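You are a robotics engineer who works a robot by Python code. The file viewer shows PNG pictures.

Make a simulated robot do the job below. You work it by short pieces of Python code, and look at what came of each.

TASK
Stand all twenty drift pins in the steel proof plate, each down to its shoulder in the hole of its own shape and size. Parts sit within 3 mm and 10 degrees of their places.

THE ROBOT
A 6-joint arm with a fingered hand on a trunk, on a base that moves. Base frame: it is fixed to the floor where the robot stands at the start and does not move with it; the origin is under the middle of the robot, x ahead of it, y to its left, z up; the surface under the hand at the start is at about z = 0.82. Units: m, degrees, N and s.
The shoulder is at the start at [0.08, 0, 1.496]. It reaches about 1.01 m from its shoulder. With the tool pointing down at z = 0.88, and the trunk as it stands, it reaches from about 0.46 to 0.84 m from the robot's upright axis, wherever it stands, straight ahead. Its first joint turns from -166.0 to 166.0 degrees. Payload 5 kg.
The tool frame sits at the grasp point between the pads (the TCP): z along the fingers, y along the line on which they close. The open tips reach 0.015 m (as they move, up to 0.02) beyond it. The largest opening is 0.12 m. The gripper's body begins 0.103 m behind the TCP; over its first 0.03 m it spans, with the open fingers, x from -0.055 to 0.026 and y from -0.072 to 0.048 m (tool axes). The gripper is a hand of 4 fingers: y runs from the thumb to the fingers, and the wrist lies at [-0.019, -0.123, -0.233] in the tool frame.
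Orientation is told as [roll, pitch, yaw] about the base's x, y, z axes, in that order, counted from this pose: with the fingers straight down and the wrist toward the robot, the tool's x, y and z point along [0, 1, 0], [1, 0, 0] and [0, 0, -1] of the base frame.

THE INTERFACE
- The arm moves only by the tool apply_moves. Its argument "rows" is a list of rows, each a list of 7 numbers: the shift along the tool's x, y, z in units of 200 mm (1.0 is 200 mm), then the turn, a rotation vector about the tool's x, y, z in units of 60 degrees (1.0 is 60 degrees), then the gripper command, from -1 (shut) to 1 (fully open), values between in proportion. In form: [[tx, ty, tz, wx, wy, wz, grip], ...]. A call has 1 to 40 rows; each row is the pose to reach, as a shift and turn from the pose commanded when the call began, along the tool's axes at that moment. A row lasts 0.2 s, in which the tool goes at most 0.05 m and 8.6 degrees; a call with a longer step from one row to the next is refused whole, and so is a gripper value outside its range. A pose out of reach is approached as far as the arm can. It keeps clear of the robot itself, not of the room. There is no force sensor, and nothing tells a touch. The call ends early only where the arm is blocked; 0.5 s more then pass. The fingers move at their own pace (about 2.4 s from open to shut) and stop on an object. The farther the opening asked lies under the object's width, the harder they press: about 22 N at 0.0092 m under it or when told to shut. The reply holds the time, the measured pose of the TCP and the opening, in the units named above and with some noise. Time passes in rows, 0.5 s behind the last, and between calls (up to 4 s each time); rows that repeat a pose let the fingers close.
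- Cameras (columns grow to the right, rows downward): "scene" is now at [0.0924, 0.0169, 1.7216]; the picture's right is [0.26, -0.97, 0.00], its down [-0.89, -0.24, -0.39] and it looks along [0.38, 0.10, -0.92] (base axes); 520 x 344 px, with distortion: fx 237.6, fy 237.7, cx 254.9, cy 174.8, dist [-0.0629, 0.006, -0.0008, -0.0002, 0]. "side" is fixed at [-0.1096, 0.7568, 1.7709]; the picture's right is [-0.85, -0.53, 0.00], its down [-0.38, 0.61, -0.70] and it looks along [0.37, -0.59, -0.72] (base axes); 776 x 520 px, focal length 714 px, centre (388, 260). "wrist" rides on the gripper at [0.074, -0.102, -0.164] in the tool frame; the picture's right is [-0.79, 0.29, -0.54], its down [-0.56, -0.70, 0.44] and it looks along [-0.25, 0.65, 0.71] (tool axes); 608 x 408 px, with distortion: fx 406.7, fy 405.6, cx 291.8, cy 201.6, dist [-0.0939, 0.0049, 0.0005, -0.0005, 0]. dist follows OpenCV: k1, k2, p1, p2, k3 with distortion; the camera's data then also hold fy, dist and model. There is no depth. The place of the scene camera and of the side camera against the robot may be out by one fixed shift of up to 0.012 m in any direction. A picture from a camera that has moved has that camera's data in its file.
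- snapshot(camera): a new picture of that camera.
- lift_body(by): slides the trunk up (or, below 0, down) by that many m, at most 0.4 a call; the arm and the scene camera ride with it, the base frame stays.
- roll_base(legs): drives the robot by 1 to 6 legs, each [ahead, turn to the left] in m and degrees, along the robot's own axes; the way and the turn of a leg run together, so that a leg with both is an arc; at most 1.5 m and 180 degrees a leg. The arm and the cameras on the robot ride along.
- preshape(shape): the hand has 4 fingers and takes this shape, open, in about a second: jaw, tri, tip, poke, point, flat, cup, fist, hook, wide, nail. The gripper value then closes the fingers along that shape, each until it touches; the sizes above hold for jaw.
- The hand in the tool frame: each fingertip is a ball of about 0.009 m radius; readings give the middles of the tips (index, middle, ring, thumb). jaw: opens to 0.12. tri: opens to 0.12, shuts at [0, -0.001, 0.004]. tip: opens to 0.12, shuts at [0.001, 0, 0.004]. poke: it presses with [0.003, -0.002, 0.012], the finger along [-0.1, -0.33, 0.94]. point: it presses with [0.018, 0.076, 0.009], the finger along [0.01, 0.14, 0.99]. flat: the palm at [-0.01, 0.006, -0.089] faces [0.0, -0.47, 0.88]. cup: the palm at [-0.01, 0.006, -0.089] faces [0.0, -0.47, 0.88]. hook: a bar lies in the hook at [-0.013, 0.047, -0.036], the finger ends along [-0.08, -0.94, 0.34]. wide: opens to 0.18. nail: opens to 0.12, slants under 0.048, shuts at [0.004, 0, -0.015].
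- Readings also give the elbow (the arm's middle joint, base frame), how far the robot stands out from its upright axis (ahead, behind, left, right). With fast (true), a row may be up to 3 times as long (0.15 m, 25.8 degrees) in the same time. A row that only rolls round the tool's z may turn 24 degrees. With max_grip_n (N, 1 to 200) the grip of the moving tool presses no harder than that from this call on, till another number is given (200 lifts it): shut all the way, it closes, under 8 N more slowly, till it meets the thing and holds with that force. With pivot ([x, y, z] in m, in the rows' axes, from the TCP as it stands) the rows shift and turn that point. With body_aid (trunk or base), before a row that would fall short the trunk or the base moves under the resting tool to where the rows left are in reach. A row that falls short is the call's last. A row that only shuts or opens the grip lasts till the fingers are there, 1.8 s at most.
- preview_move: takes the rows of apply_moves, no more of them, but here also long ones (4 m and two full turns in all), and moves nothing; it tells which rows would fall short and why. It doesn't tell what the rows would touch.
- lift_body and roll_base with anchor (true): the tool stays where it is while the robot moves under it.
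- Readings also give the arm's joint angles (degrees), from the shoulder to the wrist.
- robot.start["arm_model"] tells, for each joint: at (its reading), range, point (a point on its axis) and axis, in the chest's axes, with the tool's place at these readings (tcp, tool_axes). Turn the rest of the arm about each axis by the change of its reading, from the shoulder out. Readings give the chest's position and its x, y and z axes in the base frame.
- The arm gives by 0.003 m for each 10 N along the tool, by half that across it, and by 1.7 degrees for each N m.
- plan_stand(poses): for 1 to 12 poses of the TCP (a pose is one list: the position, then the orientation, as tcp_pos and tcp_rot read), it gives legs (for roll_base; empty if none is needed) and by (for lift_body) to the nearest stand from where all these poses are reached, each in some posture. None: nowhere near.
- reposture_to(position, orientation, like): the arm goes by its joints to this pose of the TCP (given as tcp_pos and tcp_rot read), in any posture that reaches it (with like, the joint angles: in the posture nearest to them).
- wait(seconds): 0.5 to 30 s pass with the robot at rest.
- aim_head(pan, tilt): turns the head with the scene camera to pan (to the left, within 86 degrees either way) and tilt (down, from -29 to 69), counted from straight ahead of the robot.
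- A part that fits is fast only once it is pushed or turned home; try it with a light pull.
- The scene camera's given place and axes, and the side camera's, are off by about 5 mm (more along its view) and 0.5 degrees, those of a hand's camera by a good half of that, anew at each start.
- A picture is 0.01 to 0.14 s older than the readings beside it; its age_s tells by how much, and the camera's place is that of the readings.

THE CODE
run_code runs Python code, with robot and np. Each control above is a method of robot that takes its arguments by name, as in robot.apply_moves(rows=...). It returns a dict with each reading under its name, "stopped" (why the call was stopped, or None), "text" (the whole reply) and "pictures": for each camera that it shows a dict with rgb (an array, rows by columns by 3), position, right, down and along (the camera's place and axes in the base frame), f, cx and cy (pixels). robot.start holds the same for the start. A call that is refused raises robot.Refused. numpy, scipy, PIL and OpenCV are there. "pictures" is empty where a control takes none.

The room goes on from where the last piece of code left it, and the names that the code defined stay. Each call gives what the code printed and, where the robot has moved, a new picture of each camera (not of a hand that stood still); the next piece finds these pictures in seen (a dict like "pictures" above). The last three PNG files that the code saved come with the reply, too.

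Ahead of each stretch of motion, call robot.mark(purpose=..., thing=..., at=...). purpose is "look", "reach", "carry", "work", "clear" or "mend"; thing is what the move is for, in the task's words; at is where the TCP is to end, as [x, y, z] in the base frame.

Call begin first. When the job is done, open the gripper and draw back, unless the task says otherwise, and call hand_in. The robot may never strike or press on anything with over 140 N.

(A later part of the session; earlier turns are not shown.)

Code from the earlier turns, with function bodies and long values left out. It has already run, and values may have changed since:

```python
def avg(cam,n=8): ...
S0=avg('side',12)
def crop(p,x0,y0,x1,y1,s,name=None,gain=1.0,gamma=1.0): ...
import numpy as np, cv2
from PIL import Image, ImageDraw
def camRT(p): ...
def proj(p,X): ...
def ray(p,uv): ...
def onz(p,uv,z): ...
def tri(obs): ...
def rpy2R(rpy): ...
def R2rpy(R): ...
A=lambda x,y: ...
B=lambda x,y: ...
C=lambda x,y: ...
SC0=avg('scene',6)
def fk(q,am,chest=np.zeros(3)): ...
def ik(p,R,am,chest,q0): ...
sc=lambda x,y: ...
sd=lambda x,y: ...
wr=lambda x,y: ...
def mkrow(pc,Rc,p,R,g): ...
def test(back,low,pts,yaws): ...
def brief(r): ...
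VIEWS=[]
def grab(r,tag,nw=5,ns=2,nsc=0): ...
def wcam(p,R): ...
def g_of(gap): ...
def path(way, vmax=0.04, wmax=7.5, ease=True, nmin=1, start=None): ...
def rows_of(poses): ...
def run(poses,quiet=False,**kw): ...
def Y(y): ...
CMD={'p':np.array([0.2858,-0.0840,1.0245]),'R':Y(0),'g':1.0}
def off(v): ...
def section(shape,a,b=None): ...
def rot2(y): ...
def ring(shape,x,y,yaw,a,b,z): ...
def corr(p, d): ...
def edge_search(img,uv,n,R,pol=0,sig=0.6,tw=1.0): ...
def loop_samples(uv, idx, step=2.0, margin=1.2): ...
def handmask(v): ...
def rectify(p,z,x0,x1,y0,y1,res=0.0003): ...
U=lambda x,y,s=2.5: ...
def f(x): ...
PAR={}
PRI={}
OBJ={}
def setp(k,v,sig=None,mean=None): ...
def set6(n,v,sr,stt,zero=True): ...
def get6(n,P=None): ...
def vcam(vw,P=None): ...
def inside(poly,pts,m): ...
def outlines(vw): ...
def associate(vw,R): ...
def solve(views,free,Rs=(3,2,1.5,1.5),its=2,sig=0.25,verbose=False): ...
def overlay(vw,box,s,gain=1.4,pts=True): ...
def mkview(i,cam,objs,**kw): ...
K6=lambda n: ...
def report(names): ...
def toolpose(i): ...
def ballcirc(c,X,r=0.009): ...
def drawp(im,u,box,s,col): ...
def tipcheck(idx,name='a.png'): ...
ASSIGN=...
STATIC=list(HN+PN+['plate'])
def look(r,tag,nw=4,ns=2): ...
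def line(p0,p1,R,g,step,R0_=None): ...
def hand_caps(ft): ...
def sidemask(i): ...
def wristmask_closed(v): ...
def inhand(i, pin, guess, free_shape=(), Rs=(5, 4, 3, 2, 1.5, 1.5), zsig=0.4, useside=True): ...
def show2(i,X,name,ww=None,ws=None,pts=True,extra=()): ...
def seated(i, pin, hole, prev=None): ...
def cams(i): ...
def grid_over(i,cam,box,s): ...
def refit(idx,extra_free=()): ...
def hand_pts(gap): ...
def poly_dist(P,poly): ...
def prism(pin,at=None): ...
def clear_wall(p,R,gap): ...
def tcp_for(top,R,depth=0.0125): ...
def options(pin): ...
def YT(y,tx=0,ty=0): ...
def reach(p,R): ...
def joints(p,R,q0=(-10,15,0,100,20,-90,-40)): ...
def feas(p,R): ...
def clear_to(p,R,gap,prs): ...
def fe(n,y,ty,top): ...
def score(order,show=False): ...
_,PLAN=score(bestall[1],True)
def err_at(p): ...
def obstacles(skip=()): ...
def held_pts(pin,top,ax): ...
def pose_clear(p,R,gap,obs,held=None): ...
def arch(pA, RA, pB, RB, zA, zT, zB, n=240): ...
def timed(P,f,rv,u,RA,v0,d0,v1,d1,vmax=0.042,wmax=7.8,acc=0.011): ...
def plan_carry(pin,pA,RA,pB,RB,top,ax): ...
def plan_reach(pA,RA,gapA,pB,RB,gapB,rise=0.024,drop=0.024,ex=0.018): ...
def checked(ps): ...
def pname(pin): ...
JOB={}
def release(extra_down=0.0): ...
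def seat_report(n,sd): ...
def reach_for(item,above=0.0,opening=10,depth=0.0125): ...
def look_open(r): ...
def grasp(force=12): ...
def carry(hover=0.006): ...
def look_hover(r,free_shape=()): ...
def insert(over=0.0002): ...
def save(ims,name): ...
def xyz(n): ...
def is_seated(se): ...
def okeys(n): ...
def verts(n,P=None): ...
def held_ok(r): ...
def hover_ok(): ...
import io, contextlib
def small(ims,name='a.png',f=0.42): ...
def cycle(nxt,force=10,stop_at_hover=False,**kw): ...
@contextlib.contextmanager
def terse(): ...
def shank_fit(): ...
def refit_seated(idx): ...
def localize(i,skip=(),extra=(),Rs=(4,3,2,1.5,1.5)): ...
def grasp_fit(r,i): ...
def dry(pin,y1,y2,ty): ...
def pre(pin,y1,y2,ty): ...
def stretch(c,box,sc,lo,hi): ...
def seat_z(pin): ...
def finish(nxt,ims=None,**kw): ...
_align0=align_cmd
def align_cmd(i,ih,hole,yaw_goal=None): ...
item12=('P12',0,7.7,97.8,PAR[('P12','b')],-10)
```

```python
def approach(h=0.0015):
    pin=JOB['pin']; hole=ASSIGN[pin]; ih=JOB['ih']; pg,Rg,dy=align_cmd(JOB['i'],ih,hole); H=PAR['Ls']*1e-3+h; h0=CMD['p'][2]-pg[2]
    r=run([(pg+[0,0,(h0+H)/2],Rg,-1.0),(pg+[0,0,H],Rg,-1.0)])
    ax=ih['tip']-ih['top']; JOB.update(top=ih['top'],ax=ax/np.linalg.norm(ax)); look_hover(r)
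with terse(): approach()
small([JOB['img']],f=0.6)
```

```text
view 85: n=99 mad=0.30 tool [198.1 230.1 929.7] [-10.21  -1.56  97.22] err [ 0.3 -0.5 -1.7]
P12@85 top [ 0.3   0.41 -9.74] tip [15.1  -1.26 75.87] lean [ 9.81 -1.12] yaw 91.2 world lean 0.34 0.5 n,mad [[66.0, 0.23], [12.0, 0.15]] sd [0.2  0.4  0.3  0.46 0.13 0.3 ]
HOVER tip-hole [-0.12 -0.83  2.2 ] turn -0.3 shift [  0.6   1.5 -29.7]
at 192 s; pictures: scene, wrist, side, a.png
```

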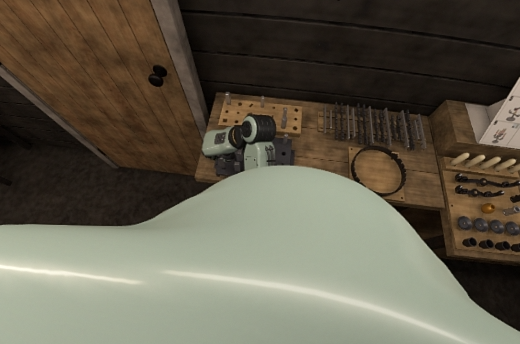

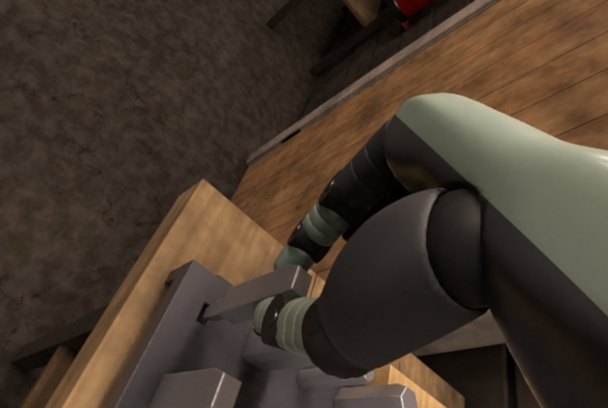

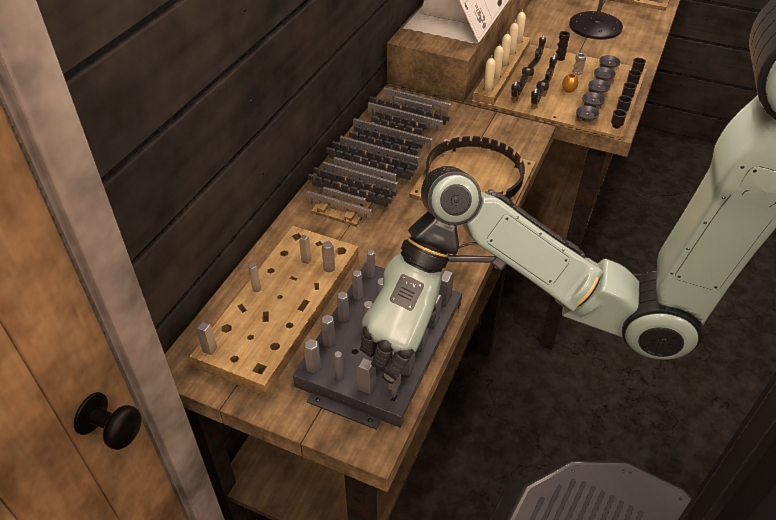

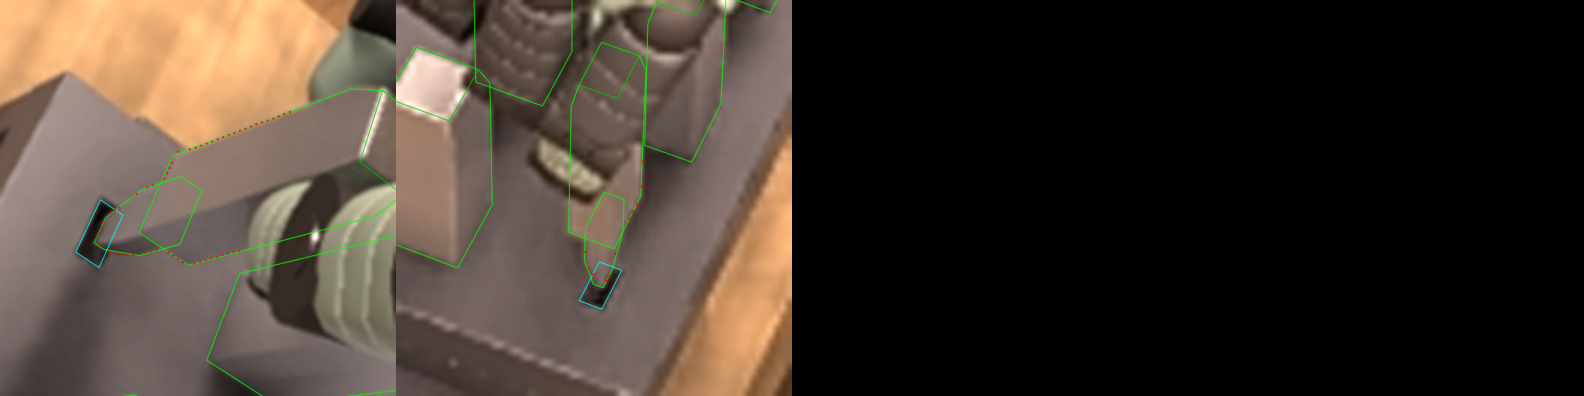

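```python
_align1=align_cmd
def align_cmd(i,ih,hole,yaw_goal=None):
    pg,Rg,dy=_align1(i,ih,hole)
    if JOB.get('gentle'):
        cm=VIEWS[i]['cmd']; e=xyz(hole)-ih['tipw']; pg=np.r_[cm['p'][:2]+0.5*e[:2],pg[2]]; Rg=cm['R']
    return pg,Rg,dy
JOB['gentle']=True
item13=('P13',0,98.9,7.8,PAR[('P13','a')],0)
assert pre('P13',98.9,7.8,0)
with terse(): finish(item13)
```

```text
P13 every row is in reach
view 86: n=111 mad=0.22 tool [196.  230.1 901. ] [-10.28  -1.44  97.33] err [-1.9 -0.9 -0. ]
P12#86 shoulder-hole [-0.71 -0.2   0.8 ] lean 2.11 1.03 dyaw 0.9 top in tool [ 0.45  0.66 -9.54] sd z 0.92
slide in the grip (mm) [0.2 0.3 0.2]
view 87: n=96 mad=0.21 tool [195.7 230.2 900.7] [-10.24  -1.45  97.32] err [-2.2 -0.8 -0.3]
SEAT P12s H34 shoulder-hole [-0.12  0.42 -0.63] lean 0.13 0.24 dyaw 0.4 sd z 0.44
reach path clear 7.0 P12s
view 88: n=759 mad=0.51 tool [486.1  63.8 899.1] [ 0.04  0.06 98.89] err [ 1.8 -0.4 -0.6]
still to go (mm) [-1.3  0.9 -0.8]
at 199 s; pictures: scene, wrist, side, a.png
```

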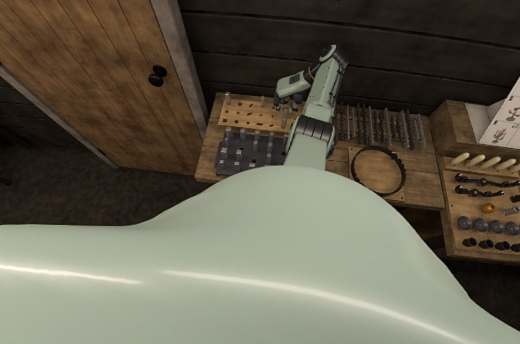

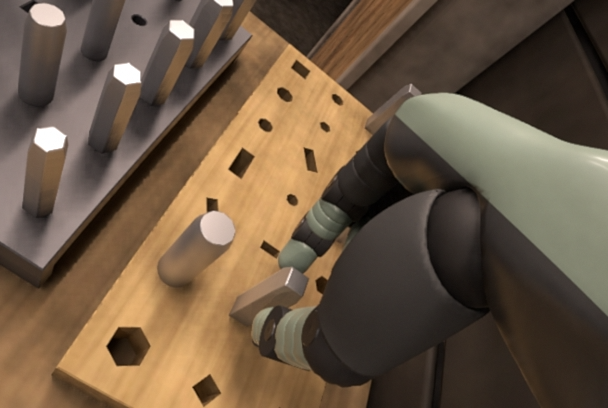

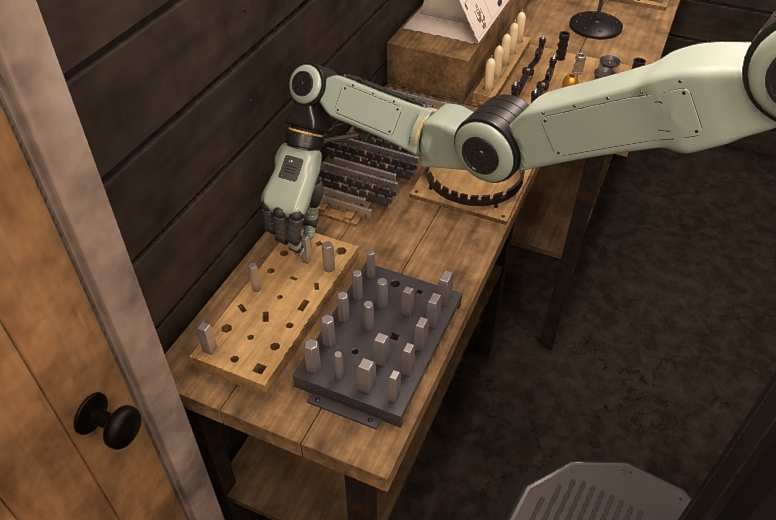

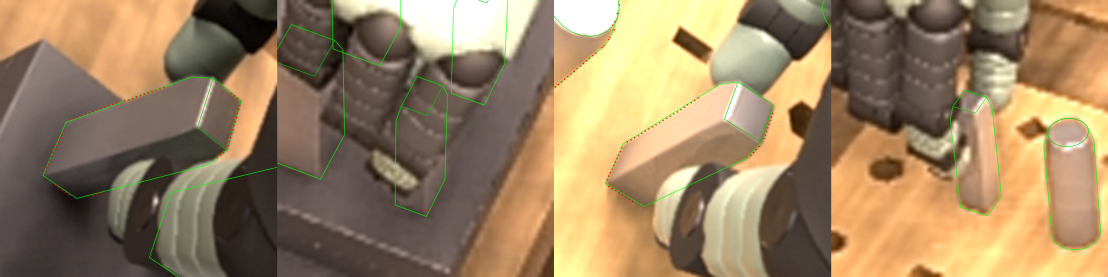

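```python
JOB['relgap']=3
with terse(): cycle(None,force=9)
def xy_tri(obs):
    A_=np.zeros((2,2)); b_=np.zeros(2)
    for c,uv in obs:
        t_,v_=ray(c,np.array(uv,float)); d=v_[:2]/np.linalg.norm(v_[:2]); M=np.eye(2)-np.outer(d,d); A_+=M; b_+=M@t_[:2]
    return np.linalg.solve(A_,b_)
c46=cams(46)[0]; c4=cams(4)[0]; c3=cams(3)[0]; c5=cams(5)[0]
print('post, wall side',xy_tri([(c46,(195,0)),(c4,(380,0)),(c3,(240,0)),(SC0,(122,0))]))
print('post, door side',xy_tri([(c46,(72,0)),(c4,(250,0)),(c3,(150,0)),(SC0,(75,0)),(S0,(0,100))]))
print('post, front edge',xy_tri([(c4,(312,0)),(c3,(206,0))]))
for ty in (-15,):
    R=YT(7.5,0,ty); G=tcp_for(xyz('P1'),R); X=G*1e3+hand_pts(28)[:,:3]@R.T; k=X[:,1].argmax(); print(X[k],X[X[:,0]>440][:,1].max())
```

```text
view 89: n=702 mad=0.52 tool [484.8  64.4 898.9] [-0.02  0.05 98.84] err [ 1.8 -0.6 -0.9]
GRIP gap 0.0092 top in tool [ 0.4  1.7 -8.7] moved [0.6 1.7 0.3] lean -0.1 -2.2 turned 0.7
tips minus width 14.1
carry path [0.07  0.004 1.002] clear 10.2 P19
view 90: n=1012 mad=0.29 tool [273.2  21.5 935.3] [-0.02  0.36  7.7 ] err [-0.2 -1.4 -0.8]
P13@90 top [ 0.78  1.85 -8.78] tip [ 1.2  -2.02 78.03] lean [ 0.28 -2.55] yaw -89.1 world lean -2.91 -0.14 n,mad [[57.0, 0.14], [31.0, 0.24]] sd [0.3  0.14 0.3  0.46 0.24 0.11]
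HOVER tip-hole [-1.1  -0.77  7.09] turn -0.4 shift [ -2.9   0.6 -34.6]
view 91: n=994 mad=0.31 tool [270.1  23.5 900.3] [-0.16 -2.84  7.23] err [-0.5  0.1 -0.5]
P13#91 shoulder-hole [0.39 0.23 0.66] lean 1.74 -1.84 dyaw 1.3 top in tool [ 1.62  0.9  -9.84] sd z 0.47
slide in the grip (mm) [ 0.8 -0.9 -1.1]
view 92: n=985 mad=0.30 tool [269.8  23.6 900.3] [-0.12 -2.8   7.24] err [-0.8  0.2 -0.4]
SEAT P13s H20 shoulder-hole [-0.25  0.24  0.54] lean 0.21 -0.11 dyaw 0.9 sd z 0.33
post, wall side [0.5649 0.4653]
post, door side [0.4558 0.481 ]
post, front edge [0.4044 0.3739]
[ 381.1377  408.3831 1037.8112] 341.8962490080451
at 208 s; pictures: scene, wrist, side, a.png
```

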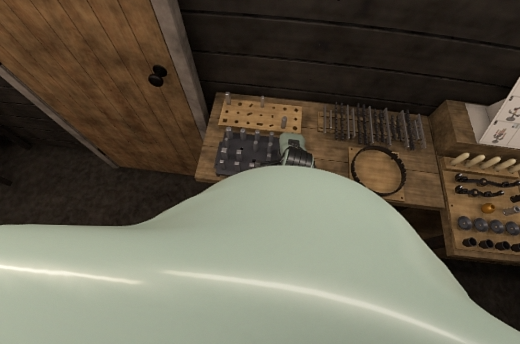

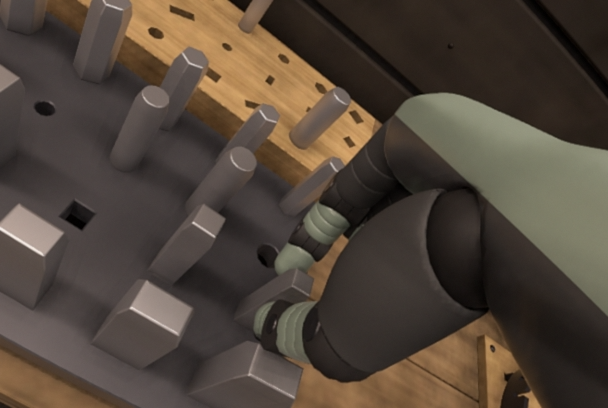

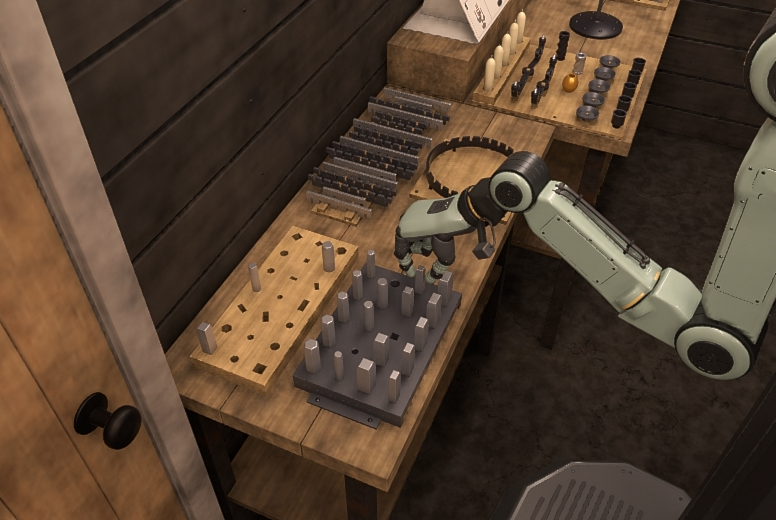

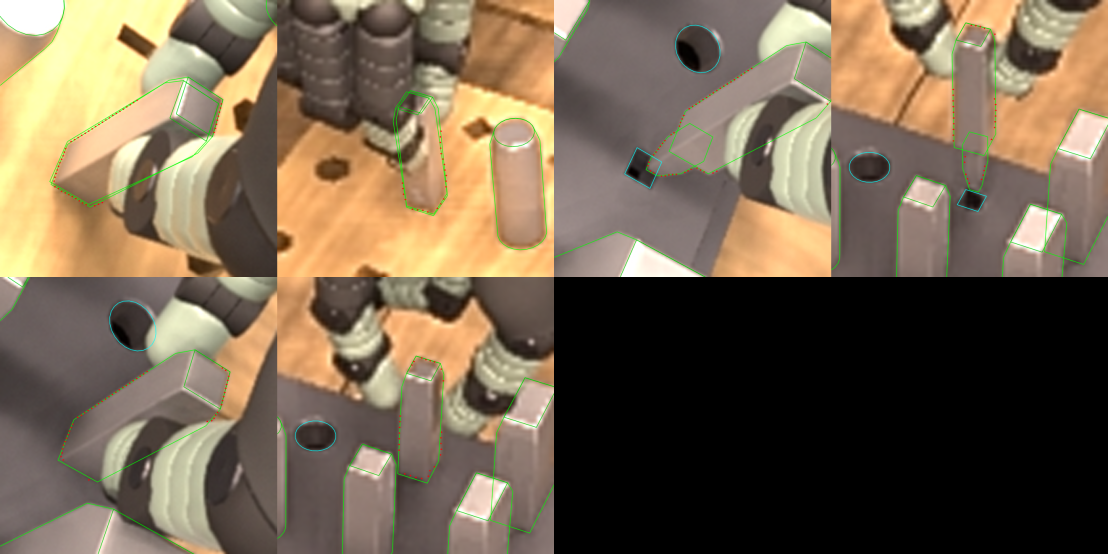

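```python
with contextlib.redirect_stdout(io.StringIO()): refit_seated([36,53,55,64,66,69,71,74,76,77,79,81,84,87,88,90,92])
print([(n,round(float(seat_z(n[:-1])),1)) for n in STATIC if n.endswith('s')])
assert pre('P1',7.5,97.8,-15)
with terse():
    reach_for(('P1',0,7.5,97.8,PAR[('P1','a')],-15)); JOB['relgap']=3
    if np.linalg.norm(JOB['d'])<0.004: cycle(None,force=11,stop_at_hover=True)
```

```text
[('P16s', 0.0), ('P8s', -0.1), ('P9s', -0.3), ('P6s', -0.3), ('P5s', -0.3), ('P2s', -0.5), ('P18s', -0.3), ('P7s', -0.3), ('P15s', -0.1), ('P10s', -0.3), ('P20s', -0.3), ('P14s', 0.1), ('P11s', -0.3), ('P3s', -0.2), ('P17s', 0.0), ('P12s', -0.1), ('P13s', 0.3)]
P1 every row is in reach
reach path clear 9.2 P1
view 93: n=72 mad=0.11 tool [496.7 311.4 898.7] [-15.07   0.04   7.36] err [ 0.   3.1 -1.5]
still to go (mm) [ 0.4 -2.7 -0.1]
view 94: n=0 mad=0.00 tool [496.9 307.2 899.9] [-15.    -0.09   7.29] err [-0.2  1.5 -0.3]
GRIP gap 0.0101 top in tool [-1.9  0.4 -7.2] moved [ 0.3 -1.7  0. ] lean -0.4 0.2 turned 0.9
tips minus width 13.3
carry path [0.07  0.004 1.002] clear 9.3 P2s
view 95: n=652 mad=0.30 tool [256.8 131.2 936.2] [-14.95  -0.16  97.9 ] err [-0.5  0.1 -0.9]
P1@95 top [-0.95 -0.35 -8.11] tip [20.44 -1.21 76.12] lean [14.24 -0.59] yaw 1.3 world lean 0.75 -0.31 n,mad [[68.0, 0.15], [15.0, 0.24]] sd [0.21 0.33 0.22 0.46 0.14 0.23]
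HOVER tip-hole [-0.21 -0.22  7.19] turn -0.7 shift [  1.3  -0.2 -34.7]
HOVER CHECK True
at 217 s; pictures: scene, wrist, side, b.png
```

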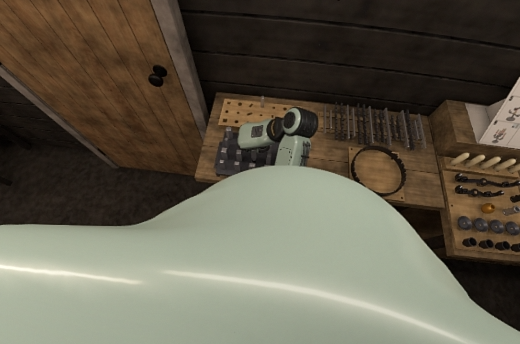

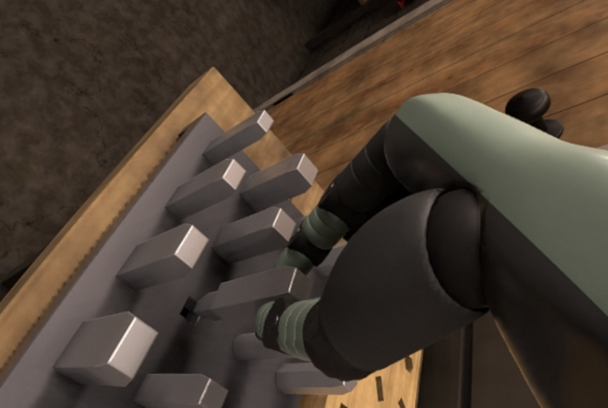

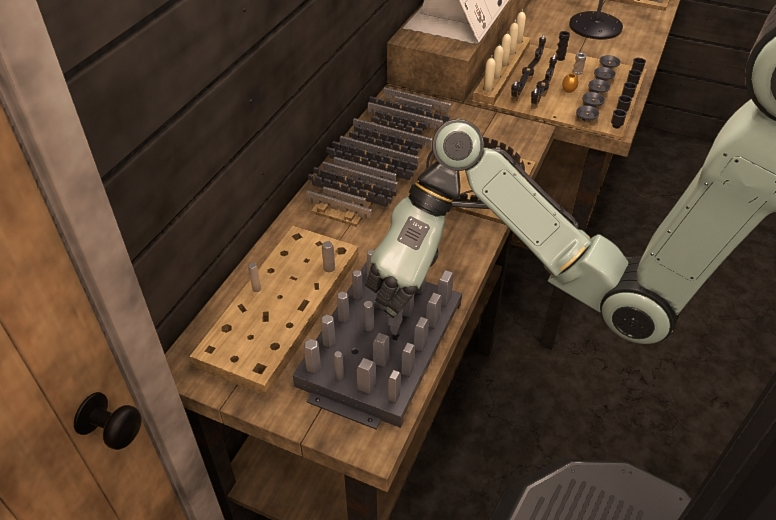

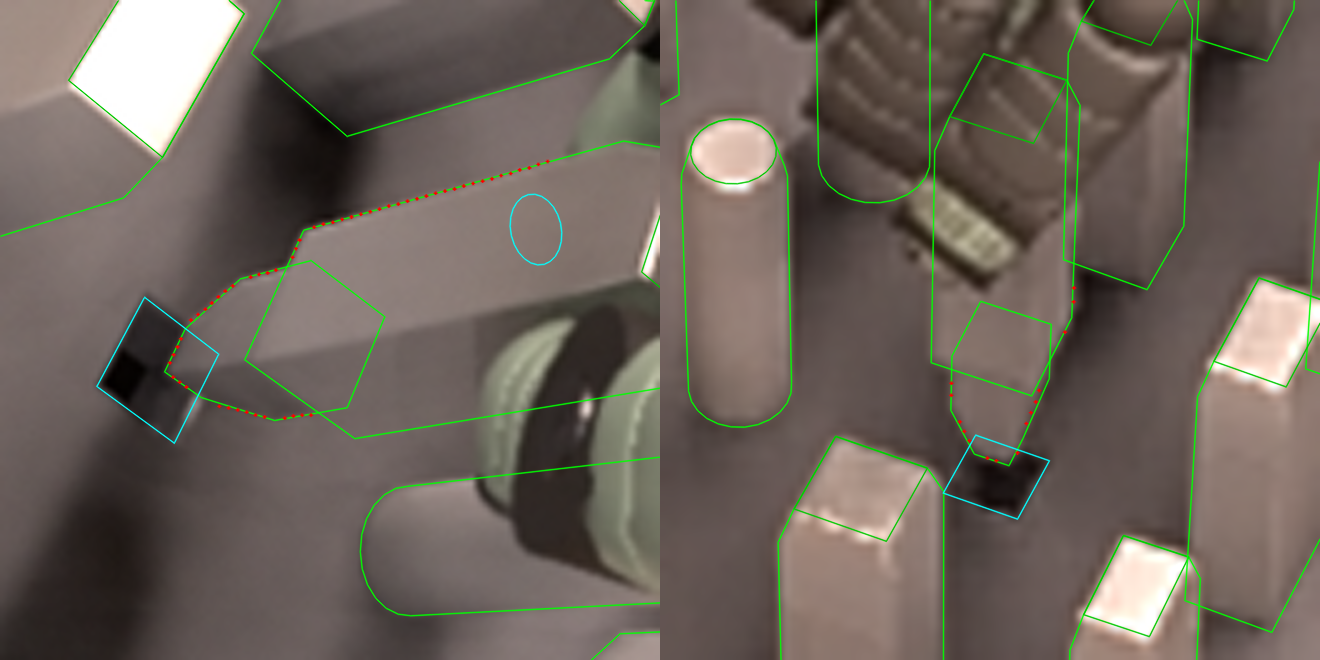

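```python
with terse(): finish(('P4',0,45,53,PAR[('P4','a')],0))
```

```text
view 96: n=561 mad=0.31 tool [258.4 130.5 901. ] [-14.14  -0.6   97.03] err [-0.2 -0.5 -0.7]
P1#96 shoulder-hole [-0.05 -0.29  0.54] lean 0.2 0.74 dyaw 0.3 top in tool [-0.5  -0.79 -9.26] sd z 0.26
slide in the grip (mm) [ 0.4 -0.4 -1.2]
view 97: n=557 mad=0.32 tool [258.5 130.5 900.7] [-14.15  -0.55  97.02] err [-0.1 -0.5 -0.9]
SEAT P1s H22 shoulder-hole [-0.04 -0.21  0.11] lean 0.21 0.23 dyaw 0.4 sd z 0.24
reach path clear 8.3 P1s
view 98: n=47 mad=0.14 tool [517.2 166.  898.5] [-0.01 -0.01 44.91] err [ 0.3  1.3 -1.3]
still to go (mm) [ 0.3 -0.8 -0.1]
at 223 s; pictures: scene, wrist, side, a.png
```

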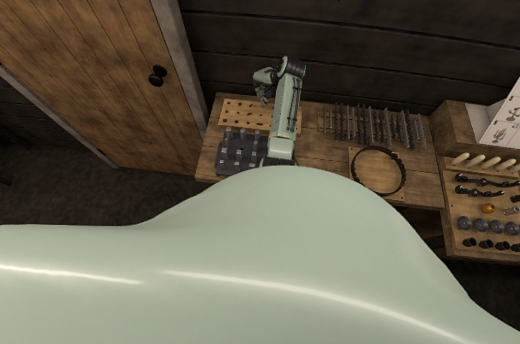

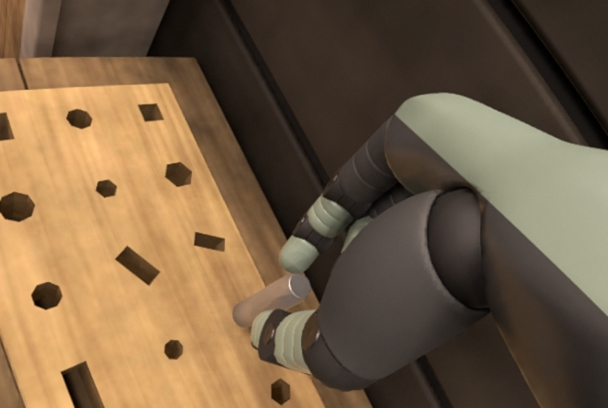

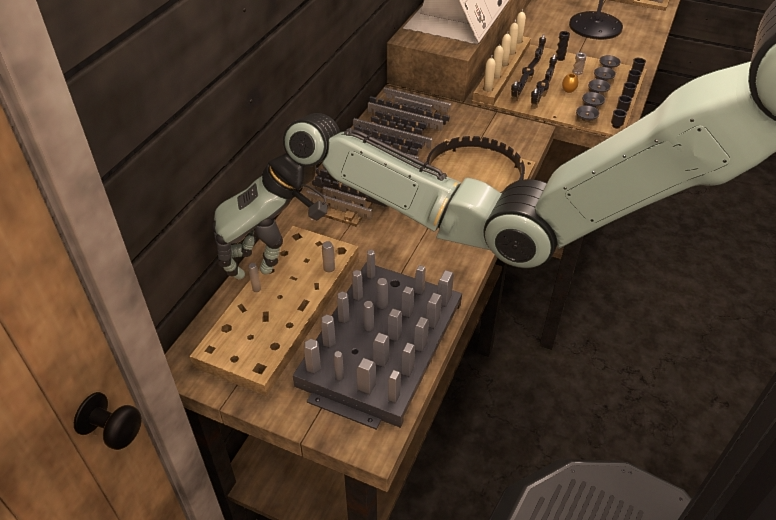

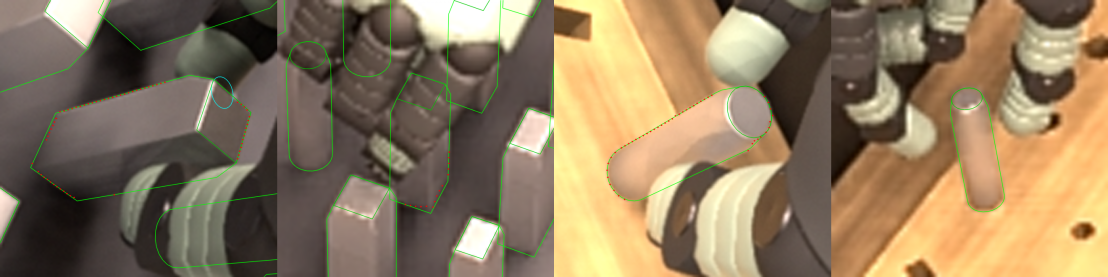

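```python
with terse(): cycle(('P19',0,53,53,PAR[('P19','a')],0),force=9)
```

```text
view 99: n=0 mad=0.00 tool [516.9 165.6 898.1] [-0.04  0.03 44.96] err [-0.3  1.7 -1.7]
GRIP gap 0.0115 top in tool [ 1.7  0.1 -9.8] moved [-0.8  0.9  0.5] lean -0.5 -0.8 turned -0.0
tips minus width 13.0
carry path [0.036 0.04  0.997] clear 9.1 P2s
view 100: n=503 mad=0.39 tool [295.7 190.  933.8] [ 0.25  0.07 52.85] err [-1.5 -0.7 -0.8]
P4@100 top [ 2.12  0.47 -9.9 ] tip [ 2.03 -3.58 76.9 ] lean [-0.06 -2.67] yaw -45.0 world lean -1.8 -2.07 n,mad [[60.0, 0.1], [44.0, 0.43]] sd [0.21 0.13 0.2  0.01 0.16 0.12]
HOVER tip-hole [-3.8  -1.98  6.78] turn 0 shift [  1.4  -0.8 -34.2]
view 101: n=613 mad=0.53 tool [297.6 189.5 899.8] [-0.1  -2.43 52.84] err [-1.  -0.4  0.1]
P4#101 shoulder-hole [0.69 0.12 0.67] lean 0.28 -0.66 dyaw -0.0 top in tool [  2.41   0.75 -10.34] sd z 0.29
slide in the grip (mm) [ 0.3  0.3 -0.4]
view 102: n=605 mad=0.50 tool [297.6 189.6 898.8] [-0.09 -2.44 52.84] err [-1.  -0.3 -0.9]
SEAT P4s H13 shoulder-hole [0.3  0.06 0.35] lean 0.3 -0.01 dyaw 0.0 sd z 0.23
reach path clear 8.8 P19
view 103: n=448 mad=0.39 tool [438.   55.7 897.7] [ 0.08  0.06 52.88] err [-0.5 -1.4 -2.1]
still to go (mm) [1.1 1.6 0.9]
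at 234 s; pictures: scene, wrist, side, a.png
```

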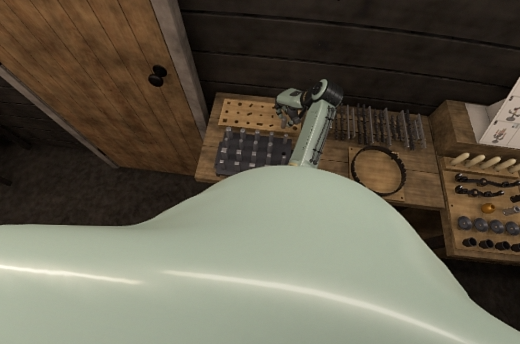

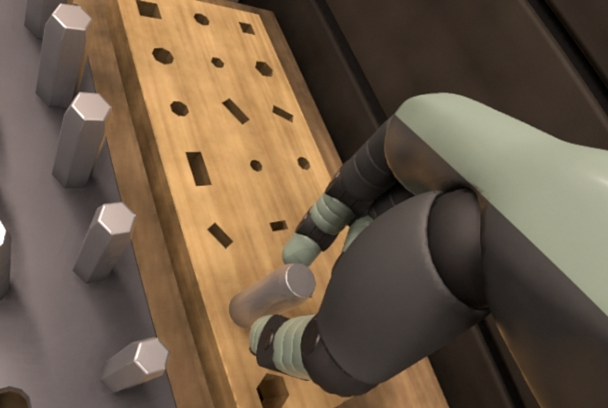

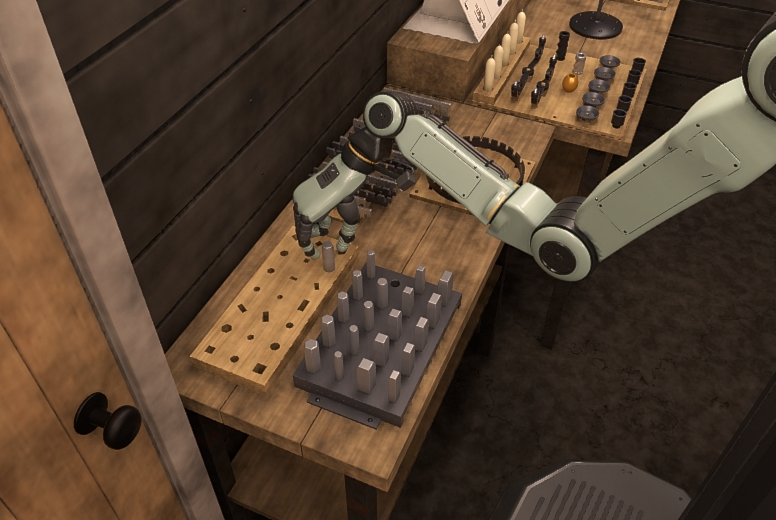

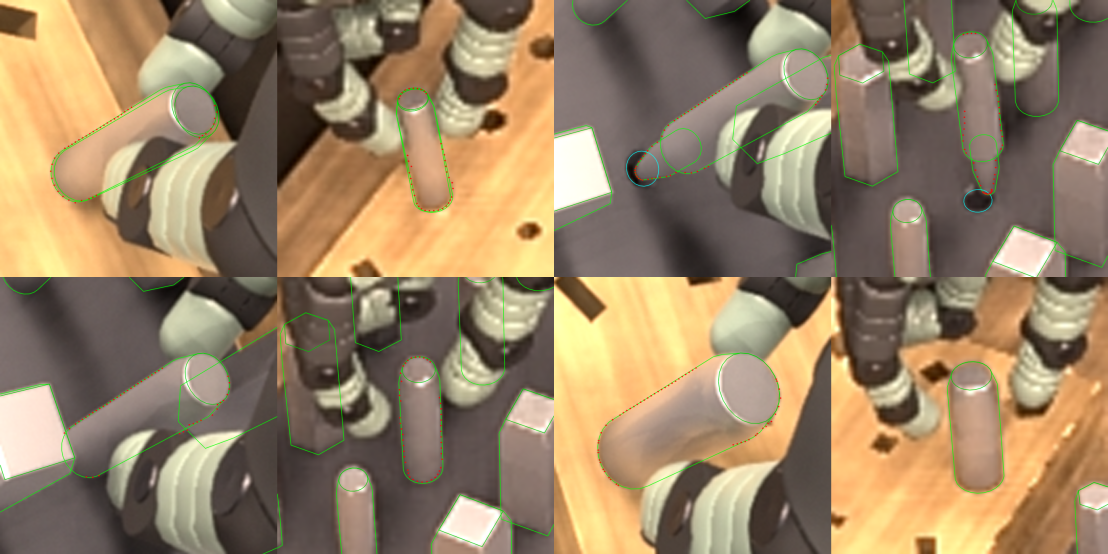

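```python
with terse():
    ok=cycle(None,force=12)
    if ok and JOB['state']=='released' and abs(seat_z('P19'))<1.3:
        end=np.array([0.275,0.0,1.04]); robot.mark(purpose='clear',thing='proof plate with all twenty drift pins',at=end.tolist())
        c0=CMD['p'].copy(); g0=CMD['g']
        ps=[(c0+[0,0,z],CMD['R'],g0) for z in (0.005,0.015,0.03)]
        rest=path([(c0+[-0.005,-0.004,0.07],CMD['R'],g0),(end,Y(25),g0)],vmax=0.03,start=ps[-1],ease=False)
        ps+=[(p_,R_,g0 if p_[2]<0.955 else 1.0) for p_,R_,_ in rest]+[(end,Y(25),1.0)]
        r=run(checked(ps)); iF=look(r,'final',8,10); localize(iF); print(r['tcp_pos'],r['finger_gap'],r['stopped'])
```

```text
view 104: n=406 mad=0.44 tool [439.9  57.6 898.8] [-0.14 -0.01 52.84] err [ 0.2 -1.2 -1. ]
GRIP gap 0.0191 top in tool [ 1.4 -0.6 -8.9] moved [ 0.3 -0.   0.1] lean -0.3 -0.0 turned 0.0
tips minus width 15.7
carry path [0.07  0.025 1.002] clear 9.2 P9s
view 105: n=1389 mad=0.37 tool [320.2  28.5 933.7] [-0.05  0.03 52.81] err [ 0.5 -1.1 -1.9]
P19@105 top [ 1.97  0.27 -8.92] tip [ 1.64 -2.01 77.95] lean [-0.22 -1.51] yaw -52.8 world lean -0.71 -1.38 n,mad [[59.0, 0.11], [49.0, 0.18]] sd [0.16 0.11 0.17 0.01 0.13 0.11]
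HOVER tip-hole [ 0.31 -1.52  5.6 ] turn 0 shift [ -1.3  -0.4 -33.1]
view 106: n=1379 mad=0.40 tool [317.3  28.  901.4] [ 0.18 -1.32 52.8 ] err [-1.1 -1.2 -0.4]
P19#106 shoulder-hole [-0.26 -0.2   1.61] lean 2.22 0.29 dyaw 0.0 top in tool [ 2.53 -0.62 -9.66] sd z 0.25
slide in the grip (mm) [ 0.6 -0.9 -0.7]
view 107: n=1358 mad=0.39 tool [317.6  27.9 900.9] [ 0.17 -1.28 52.8 ] err [-0.8 -1.3  0. ]
SEAT P19s H10 shoulder-hole [-0.13 -0.13  0.49] lean 0.25 0.13 dyaw -0.0 sd z 0.19
view 108: n=947 mad=0.31 tool [ 275.9   -1.8 1040. ] [ 0.01 -0.1  24.79] err [ 0.9 -1.8 -0. ]
[0.2748, -0.002, 1.0394] 0.1153 None
at 245 s; pictures: scene, wrist, side, a.png
```

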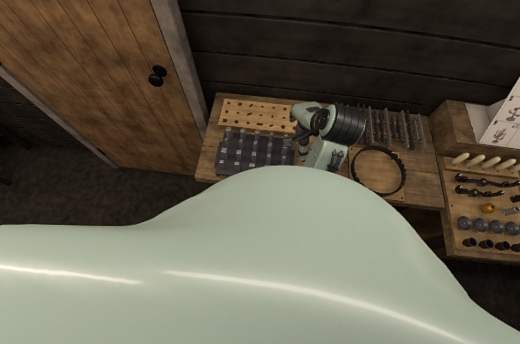

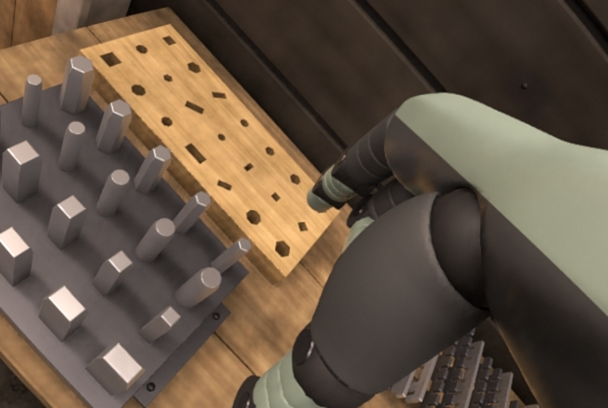

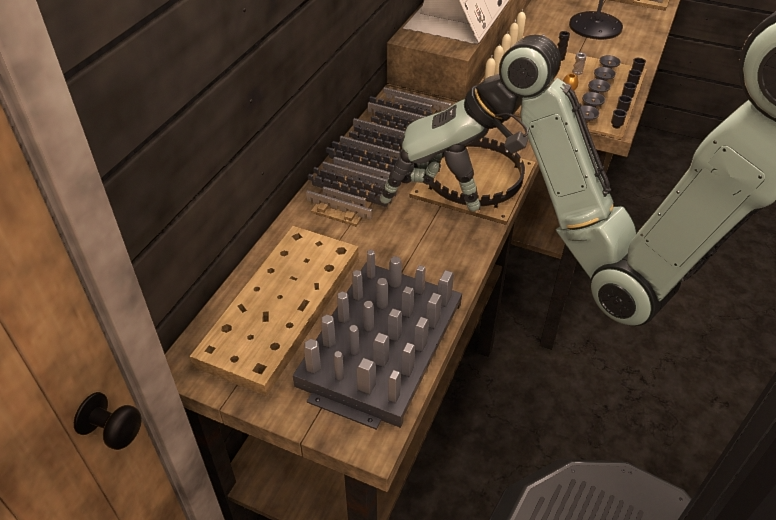

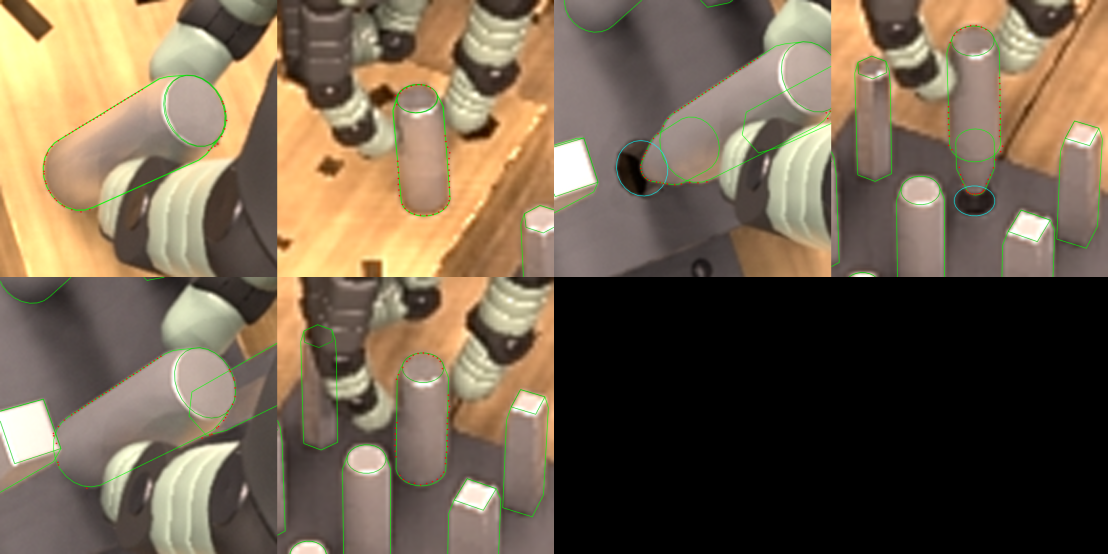

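```python
sn=[n for n in STATIC if n.endswith('s')]
for n in sn:
    for k in('tx','ty'): PRI[(n,k)]=(0,2.0)
    for k in 'xy': PRI[(n,k)]=(PAR[(ASSIGN[n[:-1]],k)],3)
w=mkview(iF,'wrist',STATIC); s=mkview(iF,'side',STATIC); s['mask']=sidemask(iF)
sdF,_=solve([w,s],[(n,k) for n in sn for k in('x','y','z','yaw','tx','ty')],Rs=(3,2,1.5,1.5),verbose=True)
for n in sorted(sn,key=lambda n:ASSIGN[n[:-1]]):
    h=ASSIGN[n[:-1]]; V=verts(n); k=len(V)//3; d=(V[-k:].mean(0)-xyz(h))*1e3
    print(h,OBJ[n]['shape'],'hole',round(PAR[(h,'a')],1),'head',round(PAR[(n[:-1],'a')],1),'off',d.round(1),'lean',round(np.hypot(PAR[(n,'tx')],PAR[(n,'ty')]),1),'turn',round(PAR[(n,'yaw')]-PAR[(h,'yaw')],1))
print(len(sn),'plate top',round(PAR['zp'],1),'seat level used',PAR['zs'])
SF=VIEWS[iF]['side']
Image.fromarray(np.hstack([crop(SF,285,240,470,430,4,None,1.6),crop(VIEWS[iF]['wrist'],0,28,260,408,2,None,1.5)])).save('a.png')
dif=np.clip(np.abs(SF['rgb']-VIEWS[1]['side']['rgb']).mean(-1)*6,0,255).astype(np.uint8); Image.fromarray(dif).save('b.png')
```

```text
3 2038 mad 0.23597442462234053 0.8692669693555236
2 2016 mad 0.22513731038566326 0.27807629246884885
1.5 1968 mad 0.2041813396323092 0.22723898333188358
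1.5 1965 mad 0.1956336917938184 0.1718804219988413
H00 hex hole 9.7 head 14.3 off [ 0.3 -0.2  0.2] lean 0.5 turn -3.4
H01 hex hole 11.7 head 16.3 off [-0.2  0.3  0.1] lean 0.3 turn 1.6
H02 hex hole 13.6 head 18.3 off [ 0.3  0.1 -0.1] lean 0.2 turn -2.1
H03 hex hole 15.6 head 20.4 off [-0.2 -0.1 -0.3] lean 0.3 turn 0.9
H04 hex hole 18.2 head 22.4 off [-0.2 -0.2 -0.3] lean 0.1 turn 0.6
H10 round hole 17.0 head 20.9 off [-0.2 -0.4 -0. ] lean 0.0 turn 0.0
H11 round hole 14.9 head 19.0 off [-0.2  0.1  0.5] lean 0.2 turn 0.0
H12 round hole 12.9 head 17.1 off [-0.3  0.1  0.2] lean 0.4 turn 0.0
H13 round hole 10.8 head 15.2 off [-0.1 -0.3  0.1] lean 0.4 turn 0.0
H14 round hole 9.0 head 12.8 off [-0.6 -0.4  0.1] lean 0.7 turn 0.0
H20 sq hole 9.3 head 13.0 off [-0.4 -0.1 -0.6] lean 0.3 turn 2.3
H21 sq hole 11.3 head 15.4 off [ 0.   0.4 -0. ] lean 0.6 turn -1.1
H22 sq hole 13.2 head 17.3 off [ 0.1 -0.5  0.2] lean 0.3 turn 0.8
H23 sq hole 15.3 head 19.3 off [-0.3 -0.5 -0.2] lean 0.5 turn 0.2
H24 sq hole 17.1 head 21.2 off [-0.3 -0.9  0.3] lean 1.1 turn -1.0
H30 rect hole 11.8 head 17.0 off [ 0.3  0.1 -1.2] lean 0.5 turn 0.0
H31 rect hole 10.6 head 16.0 off [ 0.2 -0.5 -0.2] lean 1.4 turn 0.0
H32 rect hole 9.2 head 15.2 off [ 0.3 -0.3  0.2] lean 0.7 turn 0.6
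H33 rect hole 7.7 head 13.3 off [-0.3 -1.2 -0.2] lean 1.5 turn 1.9
H34 rect hole 6.2 head 12.3 off [-0.3 -1.1 -0.3] lean 1.1 turn -0.2
20 plate top 849.3 seat level used 850.15
at 245 s; pictures: a.png, b.png
```

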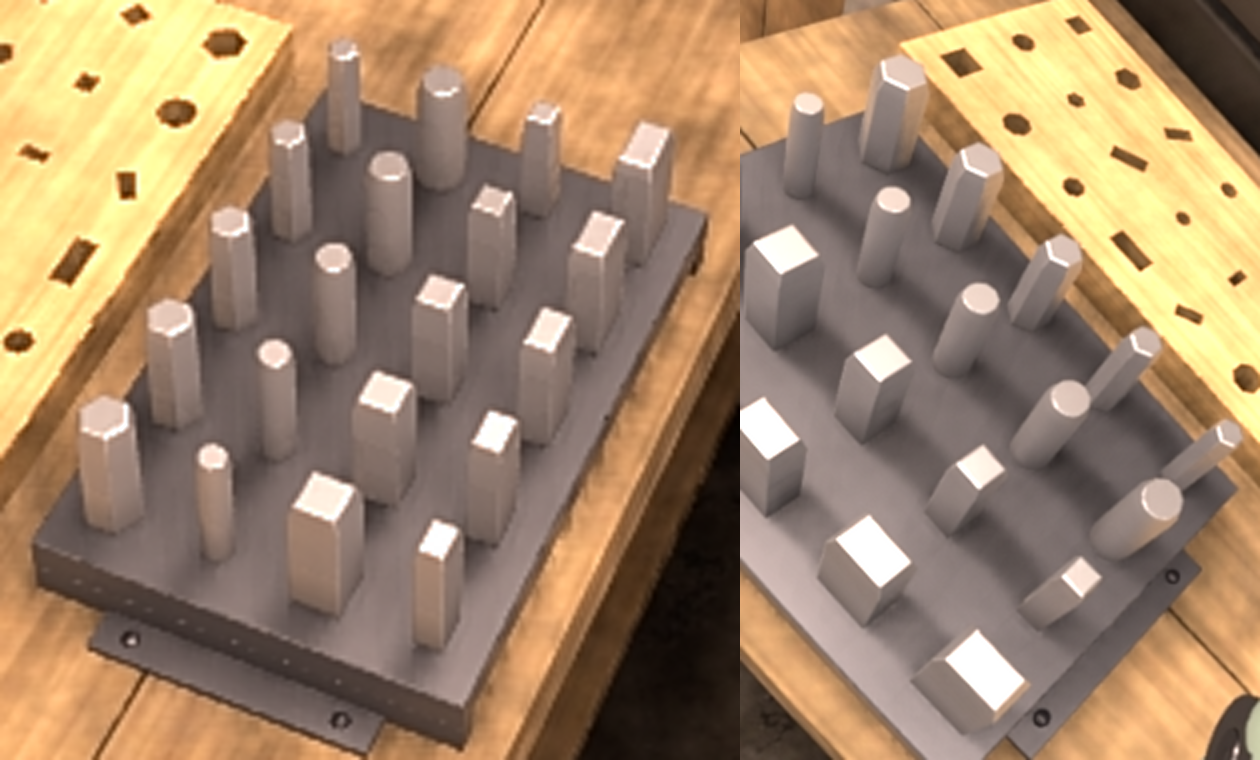

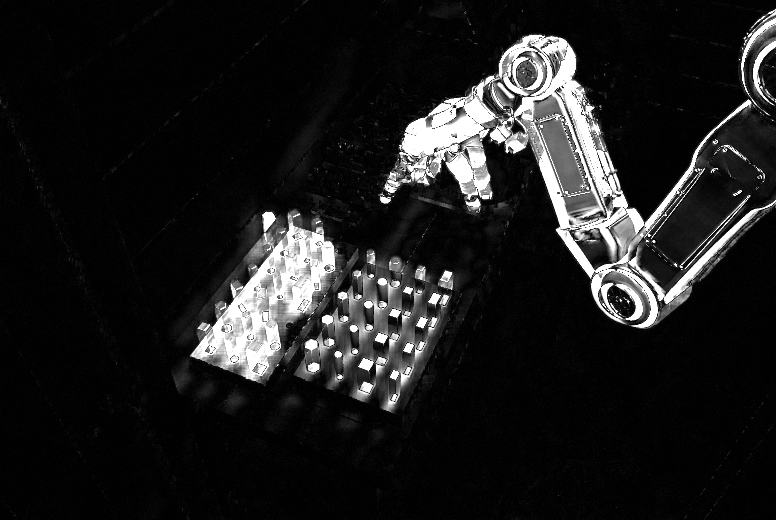

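Request:
hand_in()

```text
Handed in.
```

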